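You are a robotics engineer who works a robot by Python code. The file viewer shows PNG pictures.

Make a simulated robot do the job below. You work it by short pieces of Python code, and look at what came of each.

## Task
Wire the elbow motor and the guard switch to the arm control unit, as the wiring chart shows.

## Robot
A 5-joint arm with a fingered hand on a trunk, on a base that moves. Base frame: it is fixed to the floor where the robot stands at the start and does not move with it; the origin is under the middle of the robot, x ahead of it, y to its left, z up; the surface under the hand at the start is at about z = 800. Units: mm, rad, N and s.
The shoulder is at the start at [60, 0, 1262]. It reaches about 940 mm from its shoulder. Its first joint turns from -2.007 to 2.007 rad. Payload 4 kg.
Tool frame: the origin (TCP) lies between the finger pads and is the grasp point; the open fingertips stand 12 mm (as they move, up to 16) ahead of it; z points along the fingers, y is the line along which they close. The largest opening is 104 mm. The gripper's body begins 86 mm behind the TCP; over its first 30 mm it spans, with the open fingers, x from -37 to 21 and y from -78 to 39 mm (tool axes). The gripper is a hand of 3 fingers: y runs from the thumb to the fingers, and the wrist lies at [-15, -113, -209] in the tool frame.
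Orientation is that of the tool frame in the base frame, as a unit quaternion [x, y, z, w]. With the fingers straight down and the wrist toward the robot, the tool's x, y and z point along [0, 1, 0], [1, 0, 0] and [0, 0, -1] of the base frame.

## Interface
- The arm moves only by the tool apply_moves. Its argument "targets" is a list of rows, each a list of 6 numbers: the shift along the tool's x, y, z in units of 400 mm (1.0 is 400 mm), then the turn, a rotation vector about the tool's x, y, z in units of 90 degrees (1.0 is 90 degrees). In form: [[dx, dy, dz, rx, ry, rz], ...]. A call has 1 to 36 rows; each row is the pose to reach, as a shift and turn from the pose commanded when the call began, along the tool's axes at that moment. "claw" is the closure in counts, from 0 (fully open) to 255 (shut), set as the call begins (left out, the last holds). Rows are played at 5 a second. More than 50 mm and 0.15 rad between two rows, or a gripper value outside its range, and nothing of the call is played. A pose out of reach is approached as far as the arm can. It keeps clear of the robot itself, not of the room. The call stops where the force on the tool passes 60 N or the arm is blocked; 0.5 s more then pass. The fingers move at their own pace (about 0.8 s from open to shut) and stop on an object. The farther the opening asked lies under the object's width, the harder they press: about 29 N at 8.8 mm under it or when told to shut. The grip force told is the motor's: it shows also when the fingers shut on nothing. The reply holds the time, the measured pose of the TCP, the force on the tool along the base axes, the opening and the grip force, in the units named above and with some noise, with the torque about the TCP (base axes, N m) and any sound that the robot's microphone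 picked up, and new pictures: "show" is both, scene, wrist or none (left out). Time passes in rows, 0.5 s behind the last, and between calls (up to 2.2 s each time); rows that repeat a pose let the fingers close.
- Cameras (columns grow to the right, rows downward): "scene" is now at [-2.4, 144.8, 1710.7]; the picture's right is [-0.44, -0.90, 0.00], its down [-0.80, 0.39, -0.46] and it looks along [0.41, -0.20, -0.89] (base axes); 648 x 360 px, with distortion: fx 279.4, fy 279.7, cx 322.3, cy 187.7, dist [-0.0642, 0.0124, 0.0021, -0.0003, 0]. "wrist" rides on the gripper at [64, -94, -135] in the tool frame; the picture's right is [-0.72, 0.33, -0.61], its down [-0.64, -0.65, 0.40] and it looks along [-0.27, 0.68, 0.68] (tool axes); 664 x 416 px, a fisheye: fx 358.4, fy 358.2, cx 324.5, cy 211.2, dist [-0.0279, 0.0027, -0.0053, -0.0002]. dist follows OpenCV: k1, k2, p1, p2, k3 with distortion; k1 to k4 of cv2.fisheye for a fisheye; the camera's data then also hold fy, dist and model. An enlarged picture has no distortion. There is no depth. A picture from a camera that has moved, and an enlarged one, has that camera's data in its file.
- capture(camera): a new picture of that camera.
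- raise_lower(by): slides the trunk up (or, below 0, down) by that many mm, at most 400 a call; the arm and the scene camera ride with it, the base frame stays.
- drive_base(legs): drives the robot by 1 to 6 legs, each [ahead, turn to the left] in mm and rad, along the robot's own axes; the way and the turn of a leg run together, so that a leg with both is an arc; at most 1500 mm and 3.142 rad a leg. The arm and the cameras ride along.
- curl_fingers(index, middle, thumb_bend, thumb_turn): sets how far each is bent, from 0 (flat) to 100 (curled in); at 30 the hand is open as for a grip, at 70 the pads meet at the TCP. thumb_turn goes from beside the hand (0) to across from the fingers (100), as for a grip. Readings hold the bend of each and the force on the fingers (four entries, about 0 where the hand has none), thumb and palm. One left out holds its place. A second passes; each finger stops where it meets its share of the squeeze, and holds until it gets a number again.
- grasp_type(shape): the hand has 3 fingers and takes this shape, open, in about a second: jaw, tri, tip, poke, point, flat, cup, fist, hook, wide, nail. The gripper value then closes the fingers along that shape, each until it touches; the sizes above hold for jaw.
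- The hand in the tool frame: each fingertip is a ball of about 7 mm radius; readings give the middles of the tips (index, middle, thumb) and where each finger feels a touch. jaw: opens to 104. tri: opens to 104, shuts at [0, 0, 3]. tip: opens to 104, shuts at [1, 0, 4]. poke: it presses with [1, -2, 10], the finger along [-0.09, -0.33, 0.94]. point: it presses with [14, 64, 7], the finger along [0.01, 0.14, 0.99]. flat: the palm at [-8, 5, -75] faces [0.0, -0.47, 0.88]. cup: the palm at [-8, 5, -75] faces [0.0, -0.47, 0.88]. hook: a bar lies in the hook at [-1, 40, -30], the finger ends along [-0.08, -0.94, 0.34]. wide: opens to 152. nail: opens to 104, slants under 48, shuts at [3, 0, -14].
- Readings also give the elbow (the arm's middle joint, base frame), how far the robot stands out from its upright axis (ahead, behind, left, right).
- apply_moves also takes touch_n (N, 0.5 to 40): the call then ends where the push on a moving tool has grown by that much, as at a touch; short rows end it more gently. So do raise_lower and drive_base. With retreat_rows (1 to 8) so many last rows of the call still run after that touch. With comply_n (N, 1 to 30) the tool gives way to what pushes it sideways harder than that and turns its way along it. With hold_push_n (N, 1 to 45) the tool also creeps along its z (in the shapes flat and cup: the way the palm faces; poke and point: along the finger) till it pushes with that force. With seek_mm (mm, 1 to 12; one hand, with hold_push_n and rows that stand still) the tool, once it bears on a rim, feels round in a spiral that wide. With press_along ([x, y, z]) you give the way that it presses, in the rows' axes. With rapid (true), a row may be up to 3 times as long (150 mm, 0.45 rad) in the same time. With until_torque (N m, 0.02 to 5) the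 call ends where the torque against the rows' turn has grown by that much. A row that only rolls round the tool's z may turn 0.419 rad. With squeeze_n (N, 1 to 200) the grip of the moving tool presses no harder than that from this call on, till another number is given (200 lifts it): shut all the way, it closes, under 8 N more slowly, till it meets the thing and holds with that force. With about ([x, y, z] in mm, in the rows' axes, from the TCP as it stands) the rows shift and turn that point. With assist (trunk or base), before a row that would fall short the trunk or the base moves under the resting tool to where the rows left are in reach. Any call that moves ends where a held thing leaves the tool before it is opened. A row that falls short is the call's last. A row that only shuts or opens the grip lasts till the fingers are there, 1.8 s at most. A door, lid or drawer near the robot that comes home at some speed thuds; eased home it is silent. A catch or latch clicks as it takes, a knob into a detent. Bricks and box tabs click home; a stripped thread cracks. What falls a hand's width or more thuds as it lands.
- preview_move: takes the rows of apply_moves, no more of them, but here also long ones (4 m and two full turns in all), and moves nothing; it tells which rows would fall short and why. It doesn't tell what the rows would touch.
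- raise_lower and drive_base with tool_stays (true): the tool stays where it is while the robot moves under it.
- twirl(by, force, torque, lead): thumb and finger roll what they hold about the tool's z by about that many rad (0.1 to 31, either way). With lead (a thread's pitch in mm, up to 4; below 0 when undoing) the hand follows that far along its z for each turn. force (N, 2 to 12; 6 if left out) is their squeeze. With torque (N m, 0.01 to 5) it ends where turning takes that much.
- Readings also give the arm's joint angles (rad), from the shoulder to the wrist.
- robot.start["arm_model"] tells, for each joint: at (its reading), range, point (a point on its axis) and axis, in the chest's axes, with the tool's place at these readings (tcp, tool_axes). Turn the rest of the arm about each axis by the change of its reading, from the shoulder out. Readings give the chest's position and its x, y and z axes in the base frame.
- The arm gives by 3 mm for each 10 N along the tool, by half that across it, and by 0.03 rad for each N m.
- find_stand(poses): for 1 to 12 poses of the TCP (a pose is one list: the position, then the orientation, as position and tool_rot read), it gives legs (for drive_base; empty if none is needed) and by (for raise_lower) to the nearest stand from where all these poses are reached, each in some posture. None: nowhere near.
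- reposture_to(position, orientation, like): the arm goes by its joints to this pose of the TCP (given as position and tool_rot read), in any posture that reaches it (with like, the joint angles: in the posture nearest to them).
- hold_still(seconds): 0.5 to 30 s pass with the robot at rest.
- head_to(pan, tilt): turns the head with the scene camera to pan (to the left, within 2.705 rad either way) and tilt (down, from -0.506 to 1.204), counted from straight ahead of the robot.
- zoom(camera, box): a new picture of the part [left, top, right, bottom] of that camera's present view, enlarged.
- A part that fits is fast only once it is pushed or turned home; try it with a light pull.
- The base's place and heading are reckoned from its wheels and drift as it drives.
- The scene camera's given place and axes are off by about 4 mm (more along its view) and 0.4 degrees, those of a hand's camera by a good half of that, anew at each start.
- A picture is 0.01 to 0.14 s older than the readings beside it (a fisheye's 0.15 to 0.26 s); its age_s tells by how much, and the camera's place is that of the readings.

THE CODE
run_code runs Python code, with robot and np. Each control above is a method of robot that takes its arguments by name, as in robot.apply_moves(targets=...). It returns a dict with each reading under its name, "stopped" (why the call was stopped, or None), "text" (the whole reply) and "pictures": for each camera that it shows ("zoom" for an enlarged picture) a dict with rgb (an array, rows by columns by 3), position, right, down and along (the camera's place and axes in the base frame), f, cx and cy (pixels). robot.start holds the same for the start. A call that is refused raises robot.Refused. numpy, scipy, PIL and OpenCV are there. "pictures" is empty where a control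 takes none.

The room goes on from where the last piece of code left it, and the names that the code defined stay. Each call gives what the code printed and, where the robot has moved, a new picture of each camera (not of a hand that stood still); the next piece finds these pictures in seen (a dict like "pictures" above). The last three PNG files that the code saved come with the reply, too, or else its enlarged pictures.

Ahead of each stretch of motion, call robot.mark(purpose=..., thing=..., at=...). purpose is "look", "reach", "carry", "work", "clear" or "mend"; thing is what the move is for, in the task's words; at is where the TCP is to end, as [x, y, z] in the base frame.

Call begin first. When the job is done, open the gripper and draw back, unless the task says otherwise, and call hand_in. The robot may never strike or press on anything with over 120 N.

Request:
begin()

```text
The code runs in /workdir/runs/start0.
time_s: 0.0
position: [578.6, -346.4, 1018.9]
tool_rot: [0.886, 0.465, -0.003, 0.001]
ft_force: [-0.1, 0.3, 0.4]
ft_torque: [0.0, -0.01, -0.01]
grip_width: 103.6
grip_force: 0.0
shape: jaw
bend: [30.0, 30.0, 30.0, 97.0]
finger forces: [0.0, 0.0, 0.0, 0.1, 0.0, 0.0]
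fingertips: [[6.5, 58.2, 3.4], [-11.7, 59.5, 4.3], [-0.6, -59.2, 2.1]]
joint angles: [0.613, 0.757, 0.0, 1.714, 0.0, 0.026, -0.01]
elbow: [270.6, -152.9, 1482.0]
trunk travel left (down, up): [-775.0, 215.0]
robot x, y, heading: [2.7, -0.2, 0.0]
stands out: [641.0, 286.0, 326.0, 406.0]
chest position: [0.3, 0.4, 1263.4]
chest axes: [[1.0, 0.0, 0.0], [0.0, 1.0, 0.0], [0.0, 0.0, 1.0]]
head pan, tilt: [-0.454, 1.094]
at 0 s; pictures: scene, wrist
```

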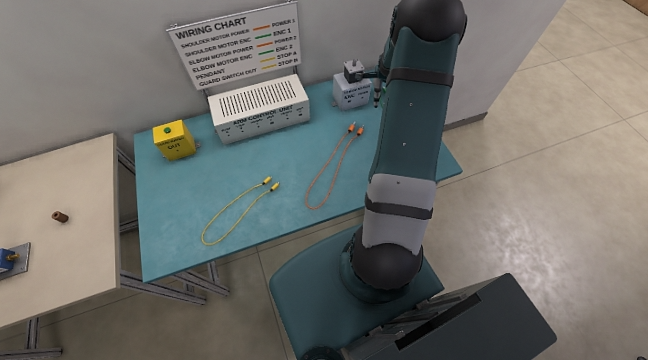

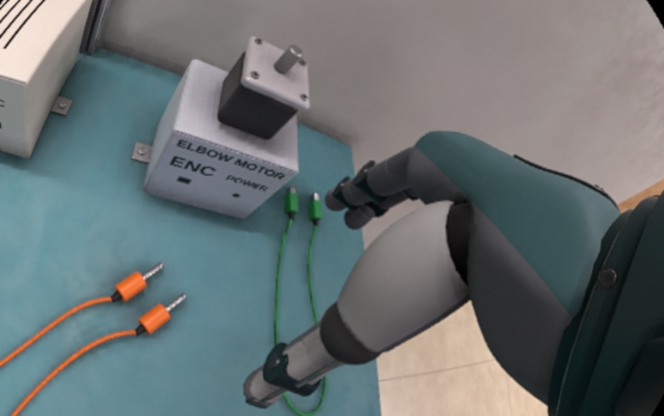

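```python
print(robot.start.keys())
print(robot.start['arm_model'])
for k,v in robot.start['pictures'].items():
    print(k,{a:b for a,b in v.items() if a!='rgb'})
from PIL import Image
import os
def save(p,name):
    Image.fromarray(p['rgb']).save(name)
Z={}
for n,b in dict(chart=[160,0,310,95],unit=[200,70,320,150],guard=[140,110,220,170]).items():
    r=robot.zoom(camera='scene',box=b)
    Z[n]=r['pictures']['zoom']
    print({a:b for a,b in Z[n].items() if a!='rgb'}, Z[n]['rgb'].shape)
    save(Z[n],n+'.png')
```

```text
dict_keys(['stopped', 'text', 'time_s', 'position', 'tool_rot', 'ft_force', 'ft_torque', 'grip_width', 'grip_force', 'shape', 'bend', 'finger forces', 'fingertips', 'joint angles', 'elbow', 'trunk travel left (down, up)', 'robot x, y, heading', 'stands out', 'chest position', 'chest axes', 'head pan, tilt', 'pictures', 'arm_model'])
{'at': [0.61331, 0.7566, 0.0, 1.71339, 0.0, 0.02583, -0.01082], 'range': [[-1.95477, 1.95477], [-0.31416, 2.70526], [0.0, 0.0], [0.03491, 2.56563], [0.0, 0.0], [-2.00713, 2.00713], [-3.00197, 3.00197]], 'point': [[60.0, 0.0, -99.9], [60.0, 0.0, 0.1], [117.1, -40.2, 74.1], [272.7, -149.7, 221.2], [354.4, -207.2, 155.6], [477.1, -293.5, -33.2], [511.5, -317.8, -89.1]], 'axis': [[0.0, 0.0, -1.0], [0.5755, 0.8178, 0.0], [0.0, 0.0, 0.0], [0.5755, 0.8178, 0.0], [0.0, 0.0, 0.0], [0.5755, 0.8178, 0.0], [0.4922, -0.3464, -0.7986]], 'slides': [False, False, False, False, False, False, False], 'tcp': [578.2, -346.7, -242.5], 'tool_axes': [[0.5684, 0.8227, -0.0065], [0.8227, -0.5684, 0.0], [-0.0037, -0.0054, -1.0]]}
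scene {'position': array([  -2.4,  144.8, 1710.7]), 'right': array([-0.4377, -0.8991,  0.    ]), 'down': array([-0.7993,  0.3891, -0.458 ]), 'along': array([ 0.4118, -0.2004, -0.889 ]), 'f': 279.4, 'cx': 322.3, 'cy': 187.7, 'fy': 279.7, 'dist': array([-0.0642,  0.0124,  0.0021, -0.0003,  0.    ]), 'model': 'radial', 'age_s': 0.04}
wrist {'position': array([ 537.7, -239.7, 1154.7]), 'right': array([-0.1379, -0.7737,  0.6185]), 'down': array([-0.9031, -0.1584, -0.3994]), 'along': array([ 0.4069, -0.6136, -0.6767]), 'f': 358.4, 'cx': 324.5, 'cy': 211.2, 'fy': 358.2, 'dist': array([-0.0279,  0.0027, -0.0053, -0.0002]), 'model': 'fisheye', 'age_s': 0.24}
{'position': array([  -2.4,  144.8, 1710.7]), 'right': array([-0.4377, -0.8991,  0.    ]), 'down': array([-0.7993,  0.3891, -0.458 ]), 'along': array([ 0.4118, -0.2004, -0.889 ]), 'f': 962.3, 'cx': 639.0, 'cy': 680.9, 'age_s': 0.04} (359, 648, 3)
{'position': array([  -2.4,  144.8, 1710.7]), 'right': array([-0.4377, -0.8991,  0.    ]), 'down': array([-0.7993,  0.3891, -0.458 ]), 'along': array([ 0.4118, -0.2004, -0.889 ]), 'f': 1209.5, 'cx': 600.3, 'cy': 522.6, 'age_s': 0.04} (359, 648, 3)
{'position': array([  -2.4,  144.8, 1710.7]), 'right': array([-0.4377, -0.8991,  0.    ]), 'down': array([-0.7993,  0.3891, -0.458 ]), 'along': array([ 0.4118, -0.2004, -0.889 ]), 'f': 1603.8, 'cx': 1160.1, 'cy': 462.0, 'age_s': 0.04} (359, 648, 3)
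at 0 s; pictures: chart.png, unit.png, guard.png
```

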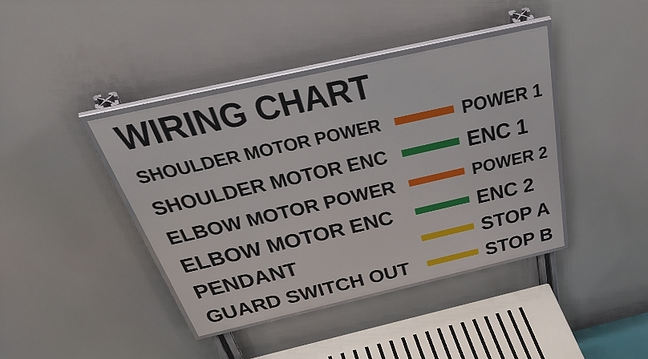

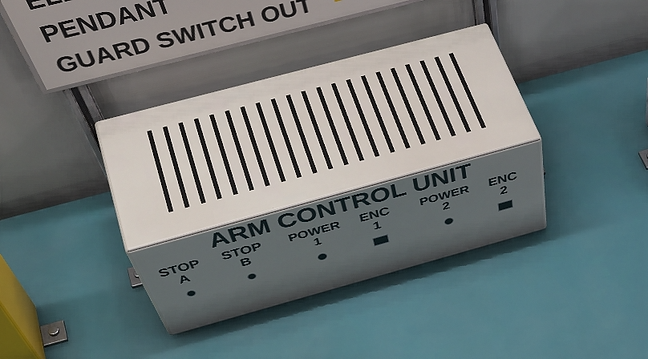

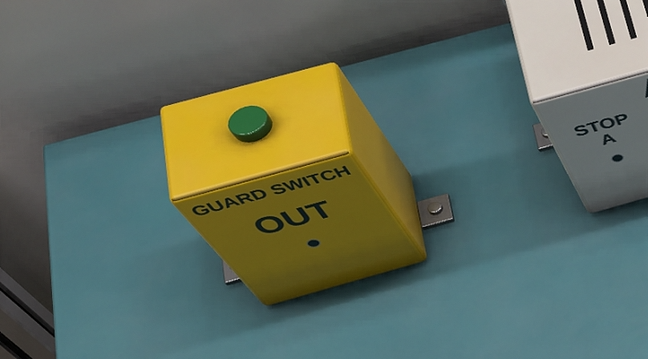

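```python
for n,c,b in [('yel','scene',[250,165,300,200]),('org','scene',[335,112,380,145]),('mot','scene',[325,55,385,115])]:
    r=robot.zoom(camera=c,box=b)
    Z[n]=r['pictures']['zoom']
    print({a:b for a,b in Z[n].items() if a!='rgb'}, Z[n]['rgb'].shape)
    save(Z[n],n+'.png')
```

```text
{'position': array([  -2.4,  144.8, 1710.7]), 'right': array([-0.4377, -0.8991,  0.    ]), 'down': array([-0.7993,  0.3891, -0.458 ]), 'along': array([ 0.4118, -0.2004, -0.889 ]), 'f': 2861.5, 'cx': 810.4, 'cy': 233.4, 'age_s': 0.04} (359, 648, 3)
{'position': array([  -2.4,  144.8, 1710.7]), 'right': array([-0.4377, -0.8991,  0.    ]), 'down': array([-0.7993,  0.3891, -0.458 ]), 'along': array([ 0.4118, -0.2004, -0.889 ]), 'f': 2987.3, 'cx': -55.1, 'cy': 816.2, 'age_s': 0.04} (359, 648, 3)
{'position': array([  -2.4,  144.8, 1710.7]), 'right': array([-0.4377, -0.8991,  0.    ]), 'down': array([-0.7993,  0.3891, -0.458 ]), 'along': array([ 0.4118, -0.2004, -0.889 ]), 'f': 1610.9, 'cx': 131.7, 'cy': 780.2, 'age_s': 0.04} (359, 648, 3)
at 0 s; pictures: yel.png, org.png, mot.png
```

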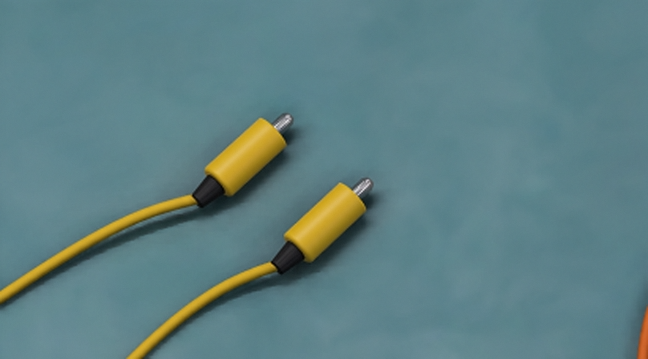

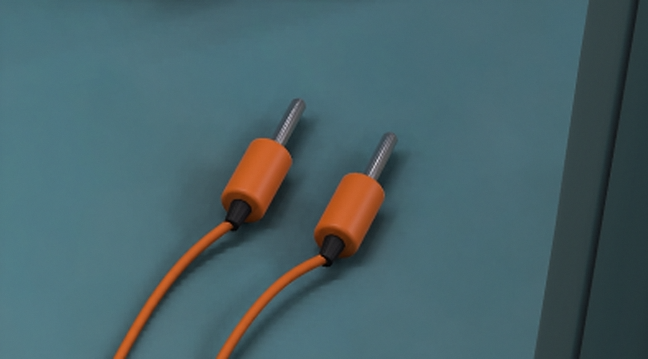

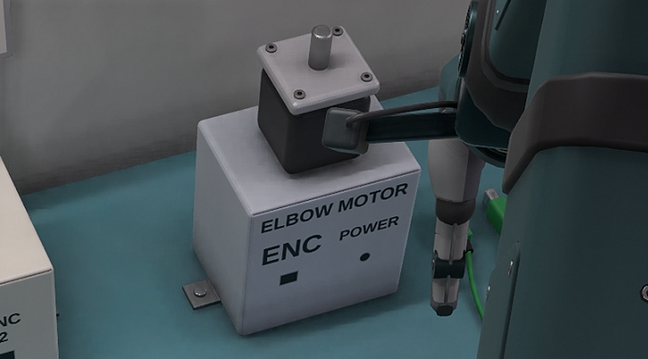

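```python
for n,c,b in [('worg','wrist',[90,245,210,345]),('wgrn','wrist',[265,175,345,240]),('wmot','wrist',[130,110,310,230])]:
    r=robot.zoom(camera=c,box=b)
    Z[n]=r['pictures']['zoom']
    print({a:b for a,b in Z[n].items() if a!='rgb'}, Z[n]['rgb'].shape)
    save(Z[n],n+'.png')
```

```text
{'position': array([ 537.7, -239.7, 1154.7]), 'right': array([-0.1379, -0.7737,  0.6185]), 'down': array([-0.9031, -0.1584, -0.3994]), 'along': array([ 0.4069, -0.6136, -0.6767]), 'f': 1321.1, 'cx': 1103.5, 'cy': -48.2, 'age_s': 0.24} (664, 664, 3)
{'position': array([ 537.7, -239.7, 1154.7]), 'right': array([-0.1379, -0.7737,  0.6185]), 'down': array([-0.9031, -0.1584, -0.3994]), 'along': array([ 0.4069, -0.6136, -0.6767]), 'f': 2477.0, 'cx': 469.1, 'cy': 357.9, 'age_s': 0.24} (664, 664, 3)
{'position': array([ 537.7, -239.7, 1154.7]), 'right': array([-0.1379, -0.7737,  0.6185]), 'down': array([-0.9031, -0.1584, -0.3994]), 'along': array([ 0.4069, -0.6136, -0.6767]), 'f': 1125.1, 'cx': 709.6, 'cy': 483.4, 'age_s': 0.24} (664, 664, 3)
at 0 s; pictures: worg.png, wgrn.png, wmot.png
```

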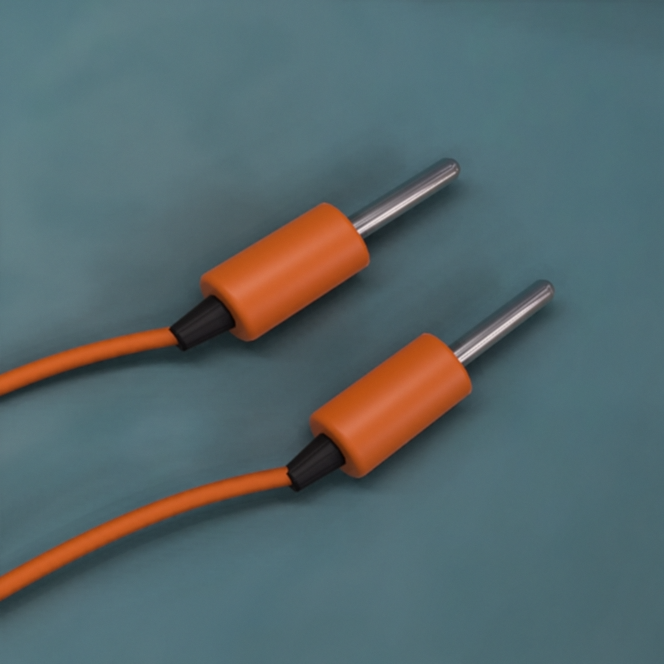

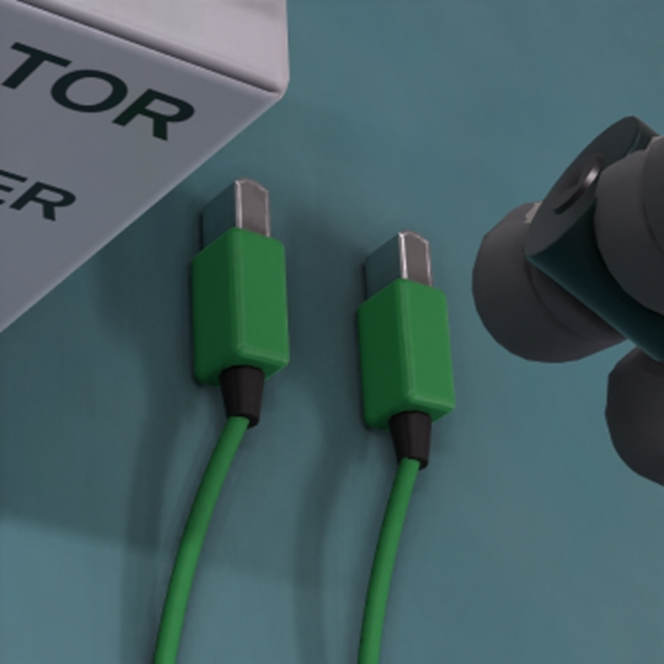

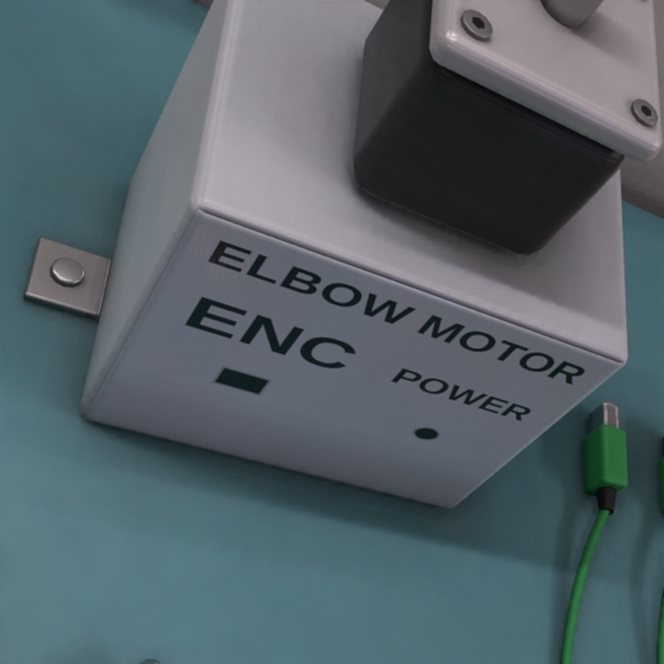

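```python
import cv2
np.set_printoptions(precision=2,suppress=True,linewidth=150)
def ray(p,u,v):
    f=p['f']; fy=p.get('fy',f)
    if 'dist' in p:
        K=np.array([[f,0,p['cx']],[0,fy,p['cy']],[0,0,1.]])
        pt=np.array([[[u,v]]],float)
        if p['model']=='fisheye': x,y=cv2.fisheye.undistortPoints(pt,K,np.array(p['dist'],float))[0,0]
        else: x,y=cv2.undistortPoints(pt,K,np.array(p['dist'],float))[0,0]
    else: x,y=(u-p['cx'])/f,(v-p['cy'])/fy
    d=x*np.array(p['right'])+y*np.array(p['down'])+np.array(p['along'])
    return np.array(p['position'],float),d/np.linalg.norm(d)
def proj(p,X):
    d=np.array(X,float)-p['position']; c=np.array([d@p['right'],d@p['down'],d@p['along']])
    f=p['f']; fy=p.get('fy',f)
    if 'dist' in p:
        K=np.array([[f,0,p['cx']],[0,fy,p['cy']],[0,0,1.]])
        if p['model']=='fisheye': return cv2.fisheye.projectPoints(c.reshape(1,1,3),np.zeros(3),np.zeros(3),K,np.array(p['dist'],float))[0].ravel()
        return cv2.projectPoints(c.reshape(1,1,3),np.zeros(3),np.zeros(3),K,np.array(p['dist'],float))[0].ravel()
    return np.array([f*c[0]/c[2]+p['cx'],fy*c[1]/c[2]+p['cy']])
def onz(p,u,v,z):
    o,d=ray(p,u,v); return o+d*(z-o[2])/d[2]
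def onplane(p,u,v,P,n):
    o,d=ray(p,u,v); return o+d*((np.array(P)-o)@n)/(d@n)
def tri(*obs):
    A=np.zeros((3,3));b=np.zeros(3);R=[ray(*o) for o in obs]
    for o,d in R:
        M=np.eye(3)-np.outer(d,d);A+=M;b+=M@o
    X=np.linalg.solve(A,b)
    return X,np.array([np.linalg.norm(np.cross(X-o,d)) for o,d in R])
print('ENC',tri((Z['mot'],289,278),(Z['wmot'],242,381)))
print('POW',tri((Z['mot'],365,257),(Z['wmot'],427,433)))
print('top FL',tri((Z['mot'],249,215),(Z['wmot'],197,208)))
print('top FR',tri((Z['mot'],421,168),(Z['wmot'],626,362)))
print('bot FL',tri((Z['mot'],243,336),(Z['wmot'],86,420)))
print('bot FR',tri((Z['mot'],397,291),(Z['wmot'],452,508)))
print('screw',tri((Z['mot'],201,292),(Z['wmot'],67,270)))
print('o1 tip',tri((Z['org'],299,101),(Z['worg'],455,165)))
print('o2 tip',tri((Z['org'],391,135),(Z['worg'],550,287)))
print('o1 tail',tri((Z['org'],233,222),(Z['worg'],177,337)))
print('o2 tail',tri((Z['org'],327,258),(Z['worg'],293,477)))
S0=robot.start['pictures']['scene'];W0=robot.start['pictures']['wrist']
for uv in [(143,283),(134,134),(465,173),(0,325),(119,287),(114,133)]: print(uv,onz(S0,*uv,800))
print('shaft',tri((Z['mot'],321,31),(W0,295,51)))
```

```text
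ENC (array([ 744.31, -347.1 ,  812.03]), array([2.37, 2.37]))
POW (array([ 753.71, -423.95,  790.02]), array([0.37, 0.37]))
top FL (array([ 745.41, -308.33,  890.74]), array([3.36, 3.36]))
top FR (array([ 740.01, -450.67,  882.31]), array([4.37, 4.37]))
bot FL (array([ 739.54, -308.3 ,  773.76]), array([2.55, 2.55]))
bot FR (array([ 740.92, -451.92,  753.59]), array([1.06, 1.06]))
screw (array([ 789.14, -296.38,  782.2 ]), array([4.48, 4.48]))
o1 tip (array([ 655.33, -332.54,  780.89]), array([0.05, 0.05]))
o2 tip (array([ 622.55, -356.93,  782.83]), array([1.02, 1.02]))
o1 tail (array([ 608.66, -275.38,  789.25]), array([0.99, 0.99]))
o2 tail (array([ 577.6 , -300.67,  788.35]), array([0.1, 0.1]))
(143, 283) [363.41 605.32 800.  ]
(134, 134) [996.72 540.94 800.  ]
(465, 173) [ 237.35 -580.94  800.  ]
(0, 325) [ 429.91 1049.48  800.  ]
(119, 287) [384.38 680.37 800.  ]
(114, 133) [1043.73  620.57  800.  ]
shaft (array([ 733.22, -345.57, 1031.57]), array([0.95, 0.95]))
at 0 s; pictures: none, as the robot has not moved
```

```python
for z in (800,790,780):
  print('z',z)
  for n,a,b in [('botFL',(Z['mot'],243,336),(Z['wmot'],86,420)),('botFR',(Z['mot'],397,291),(Z['wmot'],452,508)),('screw',(Z['mot'],201,292),(Z['wmot'],67,270))]:
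    print(n,onz(*a,z),onz(*b,z))
  for n,a,b in [('o1tip',(Z['org'],299,101),(Z['worg'],455,165)),('o2tip',(Z['org'],391,135),(Z['worg'],550,287)),('o1t',(Z['org'],233,222),(Z['worg'],177,337))]:
    print(n,onz(*a,z+9),onz(*b,z+9))
print(robot.start['text'])
```

```text
z 800
botFL [ 716.36 -296.77  800.  ] [ 727.76 -302.26  800.  ]
botFR [ 704.93 -421.89  800.  ] [ 717.28 -428.37  800.  ]
screw [ 768.71 -288.58  800.  ] [ 781.91 -292.36  800.  ]
o1tip [ 635.43 -318.15  809.  ] [ 646.51 -325.52  809.  ]
o2tip [ 605.24 -341.81  809.  ] [ 616.21 -349.57  809.  ]
o1t [ 594.94 -267.13  809.  ] [ 605.4  -272.72  809.  ]
z 790
botFL [ 724.26 -301.62  790.  ] [ 733.12 -304.02  790.  ]
botFR [ 712.69 -428.11  790.  ] [ 722.35 -433.69  790.  ]
screw [ 777.17 -293.34  790.  ] [ 788.79 -293.84  790.  ]
o1tip [ 642.5  -323.28  799.  ] [ 649.66 -328.    799.  ]
o2tip [ 611.98 -347.2   799.  ] [ 618.48 -352.75  799.  ]
o1t [ 601.56 -271.69  799.  ] [ 607.36 -273.67  799.  ]
z 780
botFL [ 732.15 -306.47  780.  ] [ 738.47 -305.79  780.  ]
botFR [ 720.46 -434.33  780.  ] [ 727.41 -439.01  780.  ]
screw [ 785.64 -298.1   780.  ] [ 795.68 -295.33  780.  ]
o1tip [ 649.57 -328.42  789.  ] [ 652.81 -330.49  789.  ]
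o2tip [ 618.72 -352.6   789.  ] [ 620.75 -355.93  789.  ]
o1t [ 608.19 -276.26  789.  ] [ 609.32 -274.63  789.  ]
time_s: 0.0
position: [578.6, -346.4, 1018.9]
tool_rot: [0.886, 0.465, -0.003, 0.001]
ft_force: [-0.1, 0.3, 0.4]
ft_torque: [0.0, -0.01, -0.01]
grip_width: 103.6
grip_force: 0.0
shape: jaw
bend: [30.0, 30.0, 30.0, 97.0]
finger forces: [0.0, 0.0, 0.0, 0.1, 0.0, 0.0]
fingertips: [[6.5, 58.2, 3.4], [-11.7, 59.5, 4.3], [-0.6, -59.2, 2.1]]
joint angles: [0.613, 0.757, 0.0, 1.714, 0.0, 0.026, -0.01]
elbow: [270.6, -152.9, 1482.0]
trunk travel left (down, up): [-775.0, 215.0]
robot x, y, heading: [2.7, -0.2, 0.0]
stands out: [641.0, 286.0, 326.0, 406.0]
chest position: [0.3, 0.4, 1263.4]
chest axes: [[1.0, 0.0, 0.0], [0.0, 1.0, 0.0], [0.0, 0.0, 1.0]]
head pan, tilt: [-0.454, 1.094]
at 0 s; pictures: none, as the robot has not moved
```

```python
for n,c,b in [('wenc','wrist',[168,165,200,197]),('wg1','wrist',[272,180,332,230]),('uenc','scene',[280,108,312,128])]:
    r=robot.zoom(camera=c,box=b)
    Z[n]=r['pictures']['zoom']
    print({a:b for a,b in Z[n].items() if a in('f','cx','cy')}, Z[n]['rgb'].shape)
    save(Z[n],n+'.png')
```

```text
{'f': 2477.0, 'cx': 1367.7, 'cy': 555.9} (664, 664, 3)
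{'f': 2477.0, 'cx': 489.0, 'cy': 375.6} (664, 664, 3)
{'f': 3883.4, 'cx': 692.2, 'cy': 1154.1} (359, 648, 3)
at 0 s; pictures: wenc.png, wg1.png, uenc.png
```

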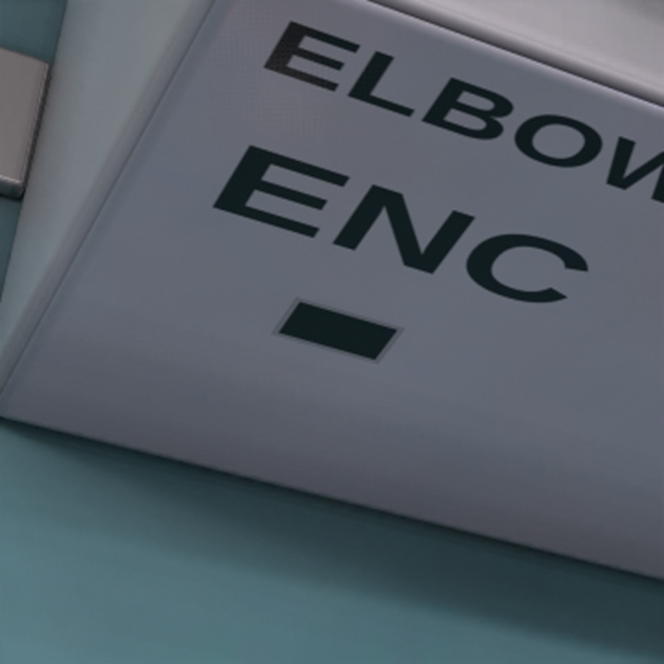

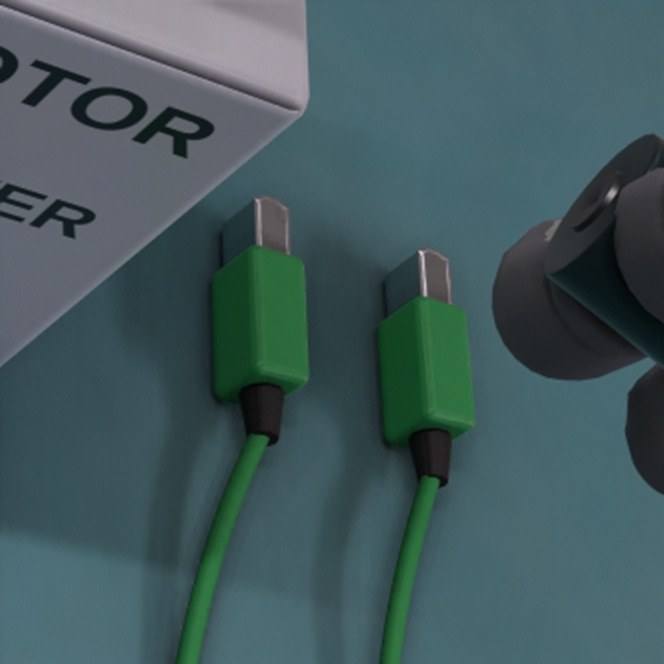

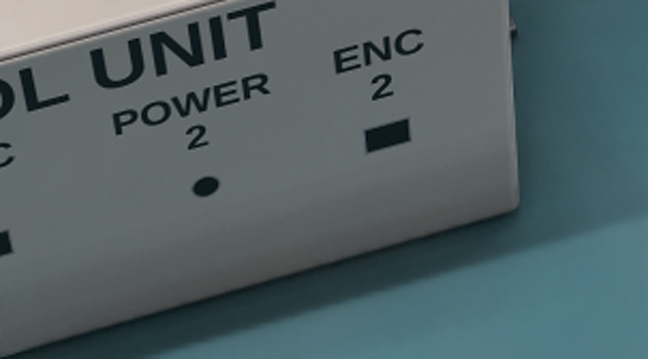

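```python
T=785
a=onz(Z['wmot'],86,420,T);b=onz(Z['wmot'],452,508,T)
d=(b-a);print(a,b,np.linalg.norm(d),np.degrees(np.arctan2(d[1],d[0]))+90)
n=np.array([-d[1],d[0],0]);n/=np.linalg.norm(n)
for uv in [(300,302),(398,329),(376,359),(278,333)]: print('enc',onplane(Z['wenc'],*uv,a,n))
for uv in [(427,433),(197,208),(626,362)]: print(onplane(Z['wmot'],*uv,a,n))
a=onz(Z['mot'],243,336,T);b=onz(Z['mot'],397,291,T);d=(b-a);print('scene',a,b,np.linalg.norm(d),np.degrees(np.arctan2(d[1],d[0]))+90)
n=np.array([-d[1],d[0],0]);n/=np.linalg.norm(n)
for uv in [(289,278),(365,257),(249,215),(421,168)]: print(onplane(Z['mot'],*uv,a,n))
a=onz(Z['unit'],170,335,T);b=onz(Z['unit'],546,228,T);d=(b-a);print('unit',a,b,np.linalg.norm(d),np.degrees(np.arctan2(d[1],d[0]))+90)
n=np.array([-d[1],d[0],0]);n/=np.linalg.norm(n)
for uv in [(191,293),(252,276),(322,256),(381,240),(449,221),(505,205),(127,251),(541,139)]: print(onplane(Z['unit'],*uv,a,n))
for uv in [(364,131),(408,119),(410,140),(367,152)]: print('enc2',onplane(Z['uenc'],*uv,a,n))
a=onz(Z['guard'],268,305,T);b=onz(Z['guard'],427,259,T);d=(b-a);print('guard',a,b,np.linalg.norm(d),np.degrees(np.arctan2(d[1],d[0]))+90)
n=np.array([-d[1],d[0],0]);n/=np.linalg.norm(n)
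for uv in [(313,243),(171,202),(351,152)]: print(onplane(Z['guard'],*uv,a,n))
def plug(p,tip,tail,z):
    A=onz(p,*tip,z);B=onz(p,*tail,z);d=A-B
    print(A,B,'len',np.linalg.norm(d),'dir',np.degrees(np.arctan2(d[1],d[0])))
plug(Z['yel'],(291,116),(196,200),T+7);plug(Z['yel'],(371,180),(275,267),T+7)
plug(Z['org'],(301,99),(233,222),T+10);plug(Z['org'],(392,133),(327,258),T+10)
plug(Z['worg'],(458,163),(177,337),T+10);plug(Z['worg'],(553,285),(293,477),T+10)
print('green bottom')
for uv in [(214,396),(211,280),(385,444),(378,327)]: print(onz(Z['wg1'],*uv,T))
for h in (12,16,20):
  print(h,[onz(Z['wg1'],*uv,T+h) for uv in [(260,368),(309,378),(305,260),(253,243)]])
for uv in [(292,190),(290,220),(317,194),(316,225),(277,300),(276,345),(305,414),(323,390),(308,280)]: print(uv,onz(W0,*uv,T+5))
```

```text
[ 735.8 -304.9  785. ] [ 724.88 -436.35  785.  ] 131.89878610164163 -4.7483660151315945
enc [ 733.53 -332.15  838.53]
enc [ 732.4  -345.79  838.72]
enc [ 732.39 -345.91  829.22]
enc [ 733.54 -332.11  828.97]
[ 727.71 -402.19  833.74]
[ 735.91 -303.49  907.73]
[ 724.92 -435.81  907.46]
scene [ 728.2  -304.04  785.  ] [ 716.58 -431.22  785.  ] 127.70596155309843 -5.2229646338894185
[ 725.18 -337.12  832.51]
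[ 719.63 -397.88  831.64]
[ 728.52 -300.58  904.59]
[ 716.63 -430.62  903.63]
unit [780.18 211.71 785.  ] [ 743.14 -158.6   785.  ] 372.1529711343341 -5.711450513414221
[776.77 177.64 832.55]
[771.19 121.82 832.46]
[764.65  56.49 832.99]
[759.07   0.69 832.33]
[752.51 -64.89 832.29]
[ 747.01 -119.86  832.73]
[780.06 210.53 904.04]
[ 743.11 -158.85  903.33]
enc2 [ 747.67 -113.34  836.68]
enc2 [ 746.32 -126.83  836.56]
enc2 [ 746.32 -126.84  827.62]
enc2 [ 747.64 -113.55  827.64]
guard [801.96 431.7  785.  ] [791.87 324.51 785.  ] 107.66062777494095 -5.374969594456317
[797.11 380.1  832.18]
[802.12 433.38 902.78]
[791.86 324.39 902.95]
[550.84  88.67 792.  ] [533.14 132.43 792.  ] len 47.20793829928449 dir -67.97427888574376
[512.98  72.18 792.  ] [495.08 116.44 792.  ] len 47.74977340388586 dir -67.97976198406273
[ 645.87 -326.53  795.  ] [ 604.21 -273.52  795.  ] len 67.42197651642036 dir -51.84083614718754
[ 615.37 -350.21  795.  ] [ 573.37 -297.55  795.  ] len 67.36009446012241 dir -51.42546730620141
[ 651.5  -329.69  795.  ] [ 608.15 -274.05  795.  ] len 70.53527824564569 dir -52.07389073608818
[ 619.91 -354.77  795.  ] [ 576.92 -299.48  795.  ] len 70.03728730055951 dir -52.13597722451684
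green bottom
[ 742.52 -500.93  785.  ]
[ 769.04 -503.13  785.  ]
[ 738.56 -542.99  785.  ]
[ 766.34 -545.31  785.  ]
12 [array([ 743.94, -504.11,  797.  ]), array([ 743.81, -515.9 ,  797.  ]), array([ 771.06, -518.51,  797.  ]), array([ 772.27, -505.83,  797.  ])]
16 [array([ 741.63, -501.16,  801.  ]), array([ 741.51, -512.82,  801.  ]), array([ 768.45, -515.39,  801.  ]), array([ 769.65, -502.86,  801.  ])]
20 [array([ 739.32, -498.2 ,  805.  ]), array([ 739.2 , -509.73,  805.  ]), array([ 765.84, -512.27,  805.  ]), array([ 767.02, -499.88,  805.  ])]
(292, 190) [ 780.98 -514.13  790.  ]
(290, 220) [ 732.17 -504.94  790.  ]
(317, 194) [ 784.22 -560.51  790.  ]
(316, 225) [ 731.38 -550.    790.  ]
(277, 300) [ 620.19 -471.46  790.  ]
(276, 345) [ 564.81 -462.84  790.  ]
(305, 414) [ 475.47 -490.22  790.  ]
(323, 390) [ 501.62 -522.46  790.  ]
(308, 280) [ 648.21 -522.9   790.  ]
at 0 s; pictures: none, as the robot has not moved
```

```python
for n,c,b in [('base','scene',[250,200,570,360]),('legs','scene',[90,220,280,340]),('right','scene',[400,60,648,280])]:
    r=robot.zoom(camera=c,box=b)
    Z[n]=r['pictures']['zoom']
    print({a:b for a,b in Z[n].items() if a in('f','cx','cy')}, Z[n]['rgb'].shape)
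    save(Z[n],n+'.png')
```

```text
{'f': 535.8, 'cx': 141.9, 'cy': -7.2} (359, 648, 3)
{'f': 786.8, 'cx': 728.6, 'cy': -91.1} (359, 648, 3)
{'f': 421.8, 'cx': 84.8, 'cy': 210.7} (359, 648, 3)
at 0 s; pictures: base.png, legs.png, right.png
```

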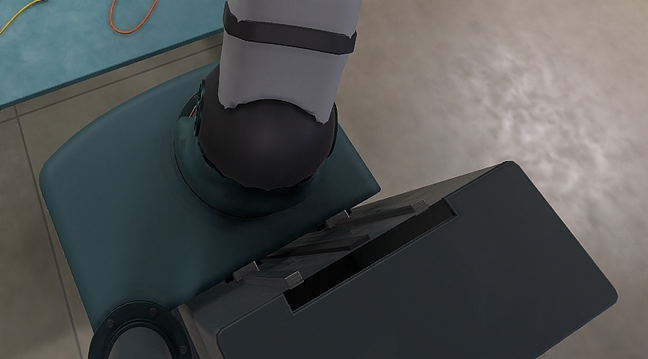

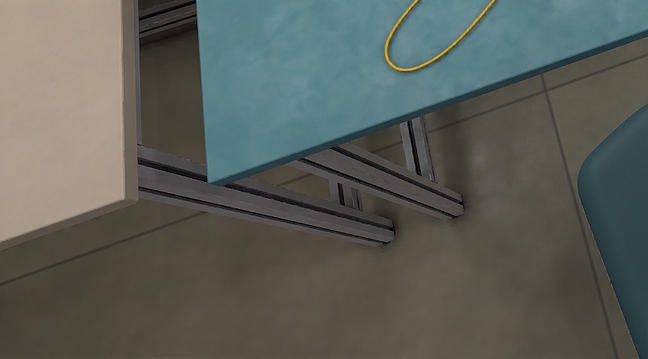

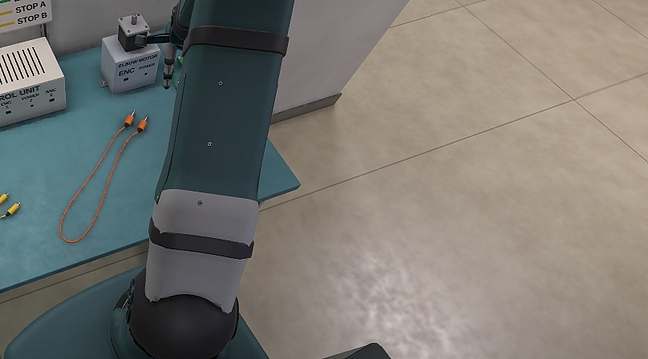

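```python
T=800
print('leg foot',onz(Z['legs'],463,203,0),onz(Z['legs'],463,215,0),onz(Z['legs'],394,235,0))
for z in (1100,1130):
  print(z,[onz(Z['base'],*uv,z).round() for uv in [(42,170),(100,118),(215,65),(380,190),(338,125),(90,310),(175,305),(215,210),(175,150)]])
for z in (1300,1400):
  print(z,[onz(Z['base'],*uv,z).round() for uv in [(510,161),(618,298),(217,333)]])
for uv in [(208,183),(648,30)]: print(onz(Z['legs'],*uv,T))
for uv in [(299,185),(260,201),(0,290),(270,142)]: print(onz(Z['right'],*uv,T))
print('wall',[onz(Z['right'],*uv,0).round() for uv in [(335,104),(272,123)]])
print(onz(W0,351,147,T),onz(W0,381,410,T))
```

```text
leg foot [418.39 545.86   0.  ] [396.09 552.74   0.  ] [420.44 689.05   0.  ]
1100 [array([ 132.,  201., 1100.]), array([ 157.,  121., 1100.]), array([ 155.,  -29., 1100.]), array([ -47., -119., 1100.]), array([  31., -119., 1100.]), array([ -12.,  206., 1100.]), array([ -45.,  129., 1100.]), array([  14.,   51., 1100.]), array([  87.,   60., 1100.])]
1130 [array([ 125.,  198., 1130.]), array([ 149.,  122., 1130.]), array([ 147.,  -21., 1130.]), array([ -45., -106., 1130.]), array([  29., -106., 1130.]), array([ -12.,  203., 1130.]), array([ -43.,  130., 1130.]), array([  13.,   55., 1130.]), array([  83.,   64., 1130.])]
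1300 [array([ -58., -132., 1300.]), array([-157., -133., 1300.]), array([ -57.,  117., 1300.])]
1400 [array([ -44.,  -65., 1400.]), array([-119.,  -65., 1400.]), array([ -44.,  124., 1400.])]
[364.95 605.17 800.  ]
[314.25  98.85 800.  ]
[ 249.55 -575.1   800.  ]
[ 255.09 -459.38  800.  ]
[324.04 194.78 800.  ]
[ 388.76 -591.61  800.  ]
wall [array([  782., -1696.,     0.]), array([  825., -1321.,     0.])]
[ 894.24 -648.49  800.  ] [ 455.32 -609.46  800.  ]
at 0 s; pictures: none, as the robot has not moved
```

```python
import time
from scipy.spatial.transform import Rotation as Rot
from scipy.optimize import least_squares
AM=robot.start['arm_model']; JI=[0,1,3,5,6]
Q0=np.array(AM['at'])[JI]; RNG=np.array(AM['range'])[JI]; PT=np.array(AM['point'])[JI]; AX=np.array(AM['axis'])[JI]; AX=AX/np.linalg.norm(AX,axis=1)[:,None]
RT0=Rot.from_matrix(np.array(AM['tool_axes']).T).as_matrix(); PT0=np.array(AM['tcp'])
def chest(r): return np.array(r['chest position'],float),Rot.from_matrix(np.array(r['chest axes']).T).as_matrix()
def fk(q,ch,full=False):
    R=np.eye(3);t=np.zeros(3);pts=[]
    for i in range(5):
        pts.append(ch[1]@(R@PT[i]+t)+ch[0])
        Ri=Rot.from_rotvec(AX[i]*(q[i]-Q0[i])).as_matrix()
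        t=R@(PT[i]-Ri@PT[i])+t; R=R@Ri
    p=ch[1]@(R@PT0+t)+ch[0]; RR=ch[1]@R@RT0
    return (p,RR,pts) if full else (p,RR)
def pose(r): return np.array(r['position'],float),Rot.from_quat(r['tool_rot']).as_matrix()
def joints(r): return np.array(r['joint angles'])[JI]
def ik(p,R,ch,q0,w=100):
    def f(q):
        pp,RR=fk(q,ch); return np.r_[(pp-p)*10,w*Rot.from_matrix(RR@R.T).as_rotvec()]
    s=least_squares(f,np.clip(q0,RNG[:,0]+1e-3,RNG[:,1]-1e-3),bounds=(RNG[:,0],RNG[:,1]))
    return s.x,np.linalg.norm(s.fun[:3])/10,np.degrees(s.fun[3:]/w)
def rows_from(p0,R0,poses):
    return [list(np.r_[R0.T@(p-p0)/400,Rot.from_matrix(R0.T@R).as_rotvec()/(np.pi/2)]) for p,R in poses]
last=robot.start
ch=chest(last);q=joints(last)
print(fk(q,ch)[0],pose(last)[0],np.degrees(Rot.from_matrix(fk(q,ch)[1]@pose(last)[1].T).as_rotvec()))
p0,R0=fk(q,ch)
for name,dq in [('roll',[0,0,0,0,1.2]),('left60',[-1.66,0,0,0,0]),('left80',[-2.0,0,0,0,0]),('left100',[-2.35,0,0,0,0]),('right108',[1.27,0,0,0,0])]:
    ps=[fk(q+np.array(dq)*s,ch) for s in np.linspace(0,1,25)[1:]]
    print(name,robot.preview_move(targets=rows_from(p0,R0,ps))['text'][:400])
for a in (0.01,0.02,0.04,0.08,0.14):
    print(a,robot.preview_move(targets=[[0,0,0,0,0,a/(np.pi/2)]])['text'][:400])
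```

```text
[ 578.29 -345.88 1020.42] [ 578.6 -346.4 1018.9] [ 0.02 -0.   -0.04]
roll every row is in reach
fingertips at the last pose, as now bent (base frame): [[626.0, -399.0, 1025.0], [613.0, -398.0, 1014.0], [613.0, -287.0, 1058.0]]
left60 every row is in reach
fingertips at the last pose, as now bent (base frame): [[382.0, 600.0, 1015.0], [397.0, 592.0, 1014.0], [330.0, 495.0, 1016.0]]
left80 every row is in reach
fingertips at the last pose, as now bent (base frame): [[164.0, 673.0, 1015.0], [180.0, 671.0, 1014.0], [149.0, 556.0, 1016.0]]
left100 every row is in reach
fingertips at the last pose, as now bent (base frame): [[-74.0, 667.0, 1015.0], [-57.0, 671.0, 1014.0], [-47.0, 553.0, 1016.0]]
right108 every row is in reach
fingertips at the last pose, as now bent (base frame): [[-129.0, -655.0, 1016.0], [-145.0, -651.0, 1015.0], [-99.0, -542.0, 1017.0]]
0.01 every row is in reach
fingertips at the last pose, as now bent (base frame): [[629.0, -375.0, 1016.0], [620.0, -390.0, 1016.0], [530.0, -313.0, 1017.0]]
0.02 every row is in reach
fingertips at the last pose, as now bent (base frame): [[629.0, -376.0, 1016.0], [620.0, -390.0, 1016.0], [530.0, -312.0, 1017.0]]
0.04 every row is in reach
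fingertips at the last pose, as now bent (base frame): [[628.0, -377.0, 1016.0], [619.0, -391.0, 1016.0], [531.0, -311.0, 1017.0]]
0.08 would fall short: row 1 (row 1: the arm can't take that pose from this posture; short by 1.0 mm and 0.052 rad; no clear posture reaches the last pose from here; with assist the robot looks for a place from which the rows are in reach)
fingertips at the last pose, as now bent (base frame): [[627.0, -379.0, 1016.0], [617.0, -393.0, 1016.0], [533.0, -309.0, 1017.0]]
0.14 would fall short: row 1 (row 1: the arm can't take that pose from this posture; short by 1.0 mm and 0.122 rad; no clear posture reaches the last pose from here; with assist the robot looks for a place from which the rows are in reach)
fingertips at the last pose, as now bent (base frame): [[625.0, -382.0, 1016.0], [614.0, -395.0, 1016.0], [535.0, -307.0, 1017.0]]
at 0 s; pictures: scene, wrist
```

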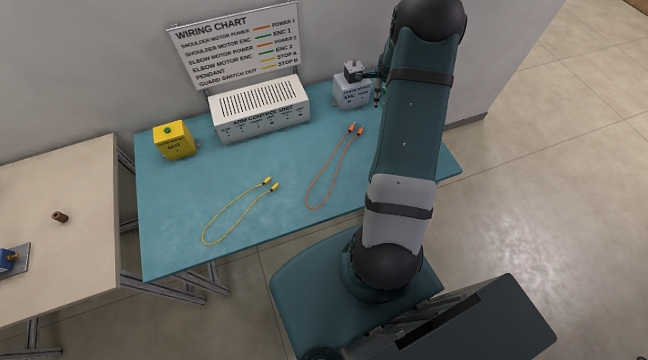

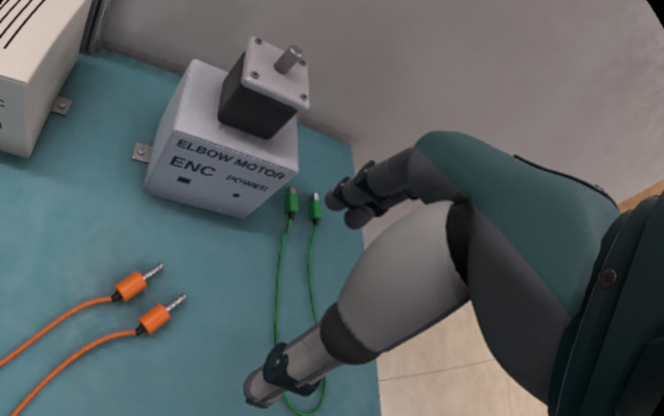

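```python
from scipy import ndimage as ndi
TH=np.radians(-5.5)
def rz(a): return np.array([[np.cos(a),-np.sin(a),0],[np.sin(a),np.cos(a),0],[0,0,1.]])
def nl(p): return rz(-TH)@np.array(p,float)
def xy(p): return rz(TH)@np.array(p,float)
SOCK={'mENC':[716,-331,847],'mPOW':[710,-392,847],'uA':[764,177,847],'uB':[758,122,847],'uP1':[752,58,847],'uE1':[746,3,847],'uP2':[740,-61,847],'uE2':[735,-115,847],'gOUT':[784,376,847]}
SOCK={k:np.array(v,float) for k,v in SOCK.items()}
SZ={'scene':(648,360),'wrist':(664,416)}
def cur(cam): return robot.capture(camera=cam)['pictures'][cam]
def zoomat(cam,X,half=20,raw=None):
    raw=raw or cur(cam); u,v=proj(raw,X); W,H=SZ[cam]
    b=[max(0,u-half),max(0,v-half),min(W,u+half),min(H,v+half)]
    return robot.zoom(camera=cam,box=[int(round(x)) for x in b])['pictures']['zoom']
def blob(p,uv,rad):
    g=p['rgb'].astype(float).mean(2); g=ndi.gaussian_filter(g,0.8)
    u,v=uv; H,W=g.shape
    yy,xx=np.mgrid[:H,:W]; m=(xx-u)**2+(yy-v)**2<rad**2
    if m.sum()<10: return None
    bg=np.median(g[m]); lo=np.percentile(g[m],1.5); th=(bg+lo)/2
    lab,n=ndi.label(g<th); best=None
    for i in np.unique(lab[m]):
        if i==0: continue
        mm=lab==i; a=mm.sum()
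        if a<25: continue
        c=np.array([xx[mm].mean(),yy[mm].mean()])
        cov=np.cov(np.c_[xx[mm],yy[mm]].T); fill=a/(4*np.pi*np.sqrt(max(np.linalg.det(cov),1e-6)))
        if fill<0.88: continue
        d=np.hypot(*(c-uv))
        if best is None or d<best[0]: best=(d,c,a,fill,mm)
    return best
OBS=[]; STAND=0
def meta(p): return {k:v for k,v in p.items() if k!='rgb'}
def observe(cam,names,tag,guess=None,radmm=16,store=True,half=18):
    raw=cur(cam); tiles=[]; out={}
    for n in names:
        X=(guess or SOCK)[n]; u,v=proj(raw,X); W,H=SZ[cam]
        if not(6<u<W-6 and 6<v<H-6) or (X-raw['position'])@raw['along']<0: print(n,'out of view'); continue
        dist=np.linalg.norm(X-raw['position'])
        p=zoomat(cam,X,max(half,raw['f']*30/dist),raw); uv=proj(p,X)
        b=blob(p,uv,radmm*p['f']/dist)
        im=p['rgb'].copy()
        cv2.drawMarker(im,tuple(int(x) for x in uv),(255,0,0),cv2.MARKER_CROSS,8,1)
        if b is not None:
            cv2.drawMarker(im,tuple(int(round(x)) for x in b[1]),(0,255,0),cv2.MARKER_CROSS,8,1)
            o=dict(cam=cam,name=n,p=meta(p),uv=b[1],stand=STAND,tag=tag); out[n]=o
            if store: OBS.append(o)
            print(n,b[1].round(1),'off mm',((b[1]-uv)*dist/p['f']).round(1),'area mm2',round(b[2]*(dist/p['f'])**2,1),round(b[3],2))
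        else: print(n,'no blob')
        r=int(32*p['f']/dist); pad=np.pad(im,((r,r),(r,r),(0,0)),mode='constant'); c=np.clip(np.round(uv).astype(int),0,[im.shape[1]-1,im.shape[0]-1])+r
        t=cv2.resize(pad[c[1]-r:c[1]+r,c[0]-r:c[0]+r],(220,220)); cv2.putText(t,n,(3,215),0,0.5,(255,255,0),1); tiles.append(t)
    if tiles:
        while len(tiles)%5 and len(tiles)>5: tiles.append(np.zeros_like(tiles[0]))
        rows=[np.hstack(tiles[i:i+5]) for i in range(0,len(tiles),5)]
        Image.fromarray(np.vstack(rows)).save(f'obs_{cam}.png')
    return out
observe('scene',list(SOCK),'start')
observe('wrist',['mENC','mPOW'],'start',guess={k:v+[10,-5,0] for k,v in SOCK.items()})
```

```text
mENC [325.3 182.9] off mm [-0.8  2.5] area mm2 89.1 0.96
mPOW [315.9 188.3] off mm [-2.2  3.2] area mm2 34.3 0.99
uA [321.5 183.4] off mm [-0.1  0.3] area mm2 30.5 1.0
uB [319.6 183.6] off mm [-0.6  0.1] area mm2 29.8 1.0
uP1 [329.5 177. ] off mm [0.  0.1] area mm2 36.3 1.0
uE1 [323.1 178.7] off mm [-0.6 -0.2] area mm2 93.6 0.96
uP2 [329.1 184.4] off mm [ 0.1 -0.1] area mm2 35.4 1.0
uE2 [328.6 178.1] off mm [0.7 0.1] area mm2 90.6 0.96
gOUT [329.8 184.3] off mm [0.2 0.4] area mm2 31.5 0.99
mENC [333.7 343.2] off mm [-1.5  0.6] area mm2 82.9 0.96
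mPOW [329.  335.9] off mm [-1.7  0.1] area mm2 25.5 1.0
at 0 s; pictures: obs_scene.png, obs_wrist.png
```

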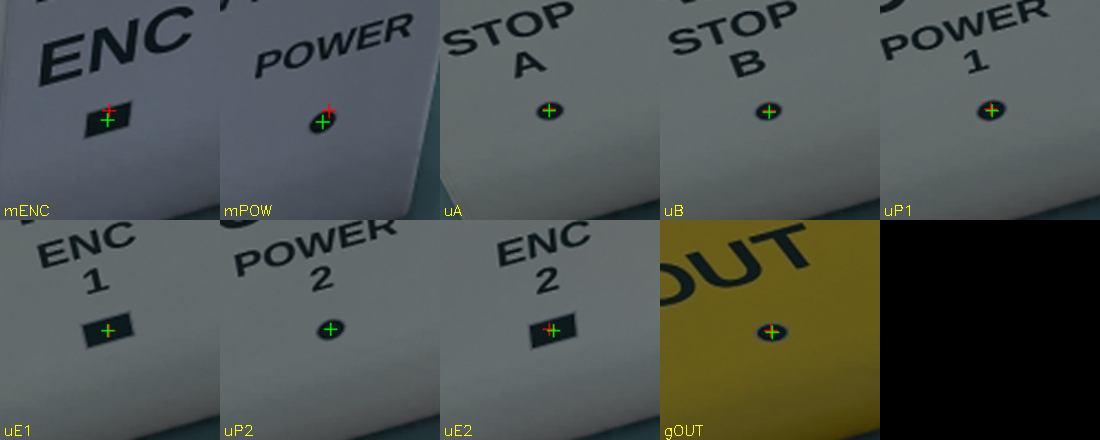

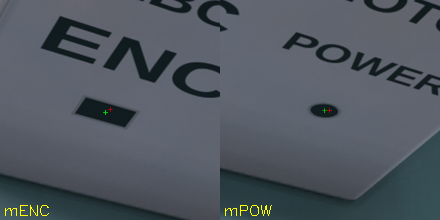

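```python
PL={'o1':[612,-284,810],'o2':[582,-308,810],'y1':[535,108,808],'y2':[498,92,808],'g1':[746,-497,808],'g2':[742,-538,808]}
PL={k:np.array(v,float) for k,v in PL.items()}
def cmask(rgb,c):
    hsv=cv2.cvtColor(cv2.GaussianBlur(rgb,(0,0),1.0),cv2.COLOR_RGB2HSV).astype(int);h,s,v=hsv[...,0],hsv[...,1],hsv[...,2]
    R,G,B=[cv2.GaussianBlur(rgb[...,i].astype(float),(0,0),1.0) for i in range(3)]
    if c=='o': return (R>B*1.55)&(R>G*1.25)&(R>35)
    if c=='y': return (R>B*1.45)&(G>B*1.3)&(R>35)&(R<G*1.45)
    if c=='g': return (G>B*1.38)&(G>R*1.5)&(G>25)
def body(p,X,c):
    dist=np.linalg.norm(X-p['position']); s=p['f']/dist
    m=cmask(p['rgb'],c).astype(np.uint8); k=int(1.0*s)|1
    m=cv2.morphologyEx(m,cv2.MORPH_OPEN,cv2.getStructuringElement(cv2.MORPH_ELLIPSE,(k,k)))
    lab,n=ndi.label(m); uv=proj(p,X); best=None
    for i in range(1,n+1):
        mm=(lab==i)
        if mm.sum()<90*s*s: continue
        pts=np.argwhere(mm)[:,::-1].astype(np.int32); hull=cv2.convexHull(pts); M=cv2.moments(hull)
        if mm.sum()/M['m00']<0.75 or cv2.distanceTransform(mm.astype(np.uint8),cv2.DIST_L2,3).max()<3.3*s: continue
        cc=np.array([M['m10'],M['m01']])/M['m00']; d=np.linalg.norm(cc-uv)
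        if best is None or d<best[0]: best=(d,cc,hull,s)
    return best
PIC={}
def obsplug(cam,names,tag,store=True):
    raw=cur(cam);tiles=[];out={}
    for n in names:
        X=PL[n];dist=np.linalg.norm(X-raw['position'])
        p=zoomat(cam,X,max(20,raw['f']*50/dist),raw);PIC[(tag,cam,n)]=p
        b=body(p,X,n[0]);im=p['rgb'].copy()
        if b:
            cv2.polylines(im,[b[2]],True,(255,255,255),1)
            o=dict(cam=cam,name=n,p=meta(p),uv=b[1],stand=STAND,tag=tag,hull=b[2]);out[n]=o
            if store:OBS.append(o)
            print(n,b[1].round(1),onz(p,*b[1],X[2]),'rect mm',np.array(cv2.minAreaRect(b[2])[1])/b[3])
        else: print(n,'none')
        h=im.shape[0];c=im.shape[1]//2
        tiles.append(cv2.resize(im[:,c-h//2:c-h//2+h],(330,330)))
    Image.fromarray(np.hstack(tiles)).save(f'plug_{cam}.png');return out
obsplug('scene',['o1','o2','y1','y2'],'start');obsplug('wrist',['o1','o2','g1','g2'],'start');
```

```text
o1 [326.2 183.1] [ 608.44 -284.61  810.  ] rect mm [18.95 33.2 ]
o2 [331.4 185.7] [ 578.52 -308.1   810.  ] rect mm [18.98 33.11]
y1 [317.9 191.2] [532.81 110.51 808.  ] rect mm [14.82 30.49]
y2 [324.1 185.4] [495.38  94.61 808.  ] rect mm [14.63 30.31]
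o1 [427.8 261.8] [ 619.31 -291.15  810.  ] rect mm [22.48 44.33]
o2 [424.4 249.9] [ 589.26 -315.    810.  ] rect mm [21.91 43.34]
g1 [334.9 330.2] [ 746.64 -496.86  808.  ] rect mm [30.46 18.3 ]
g2 [327.  324.3] [ 743.58 -536.72  808.  ] rect mm [30.23 18.49]
at 0 s; pictures: plug_scene.png, plug_wrist.png
```

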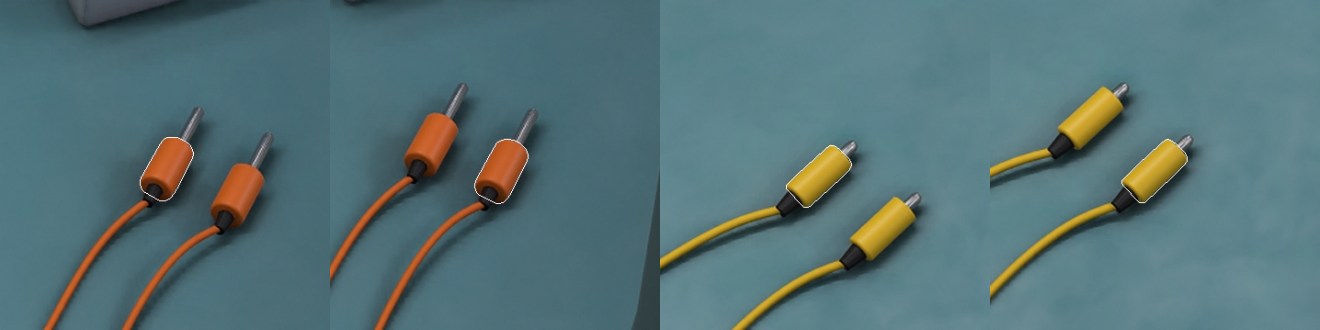

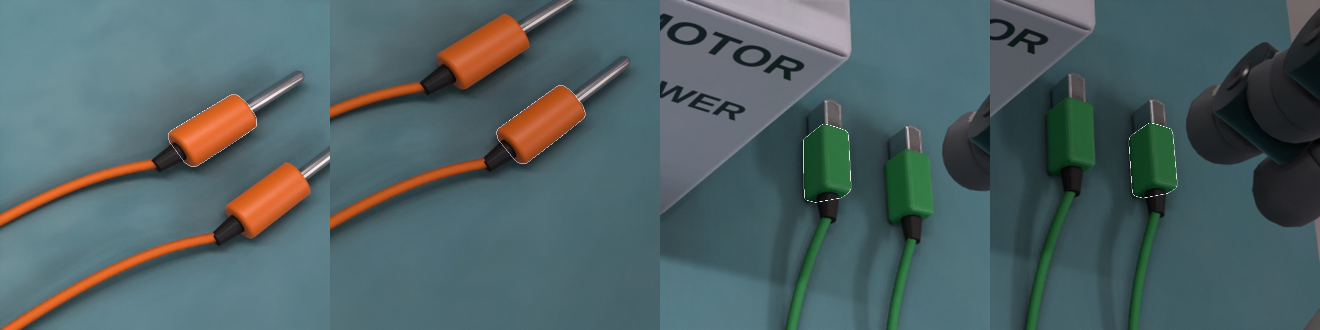

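```python
robot.mark(purpose='look',thing='the base and the floor beside the table',at=[579,-346,1019])
last=robot.head_to(pan=2.2,tilt=1.2)
print(last['text'])
p=last['pictures']['scene'];print(meta(p));PB=p
Image.fromarray(cv2.resize(p['rgb'],None,fx=2,fy=2,interpolation=cv2.INTER_CUBIC)).save('back.png')
```

```text
time_s: 2.8
position: [578.6, -346.4, 1018.9]
tool_rot: [0.886, 0.465, -0.003, 0.001]
ft_force: [0.3, 0.1, 1.1]
ft_torque: [-0.02, 0.02, 0.02]
grip_width: 103.6
grip_force: 0.1
shape: jaw
bend: [30.0, 30.0, 30.0, 97.0]
finger forces: [0.0, 0.0, 0.0, 0.0, 0.0, 0.0]
fingertips: [[6.5, 58.2, 3.4], [-11.7, 59.5, 4.3], [-0.6, -59.2, 2.1]]
joint angles: [0.613, 0.757, 0.0, 1.714, 0.0, 0.026, -0.01]
elbow: [270.6, -152.9, 1482.0]
trunk travel left (down, up): [-775.0, 215.0]
robot x, y, heading: [2.7, -0.2, 0.0]
stands out: [641.0, 286.0, 326.0, 406.0]
chest position: [0.3, 0.4, 1263.4]
chest axes: [[1.0, 0.0, 0.0], [0.0, 1.0, 0.0], [0.0, 0.0, 1.0]]
head pan, tilt: [2.203, 1.201]
{'position': array([ -93.2,  218.2, 1704.3]), 'right': array([0.81, 0.59, 0.  ]), 'down': array([ 0.55, -0.75, -0.36]), 'along': array([-0.21,  0.29, -0.93]), 'f': 279.4, 'cx': 322.3, 'cy': 187.7, 'fy': 279.7, 'dist': array([-0.06,  0.01,  0.  , -0.  ,  0.  ]), 'model': 'radial', 'age_s': 0.039}
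at 3 s; pictures: scene, wrist, back.png
```

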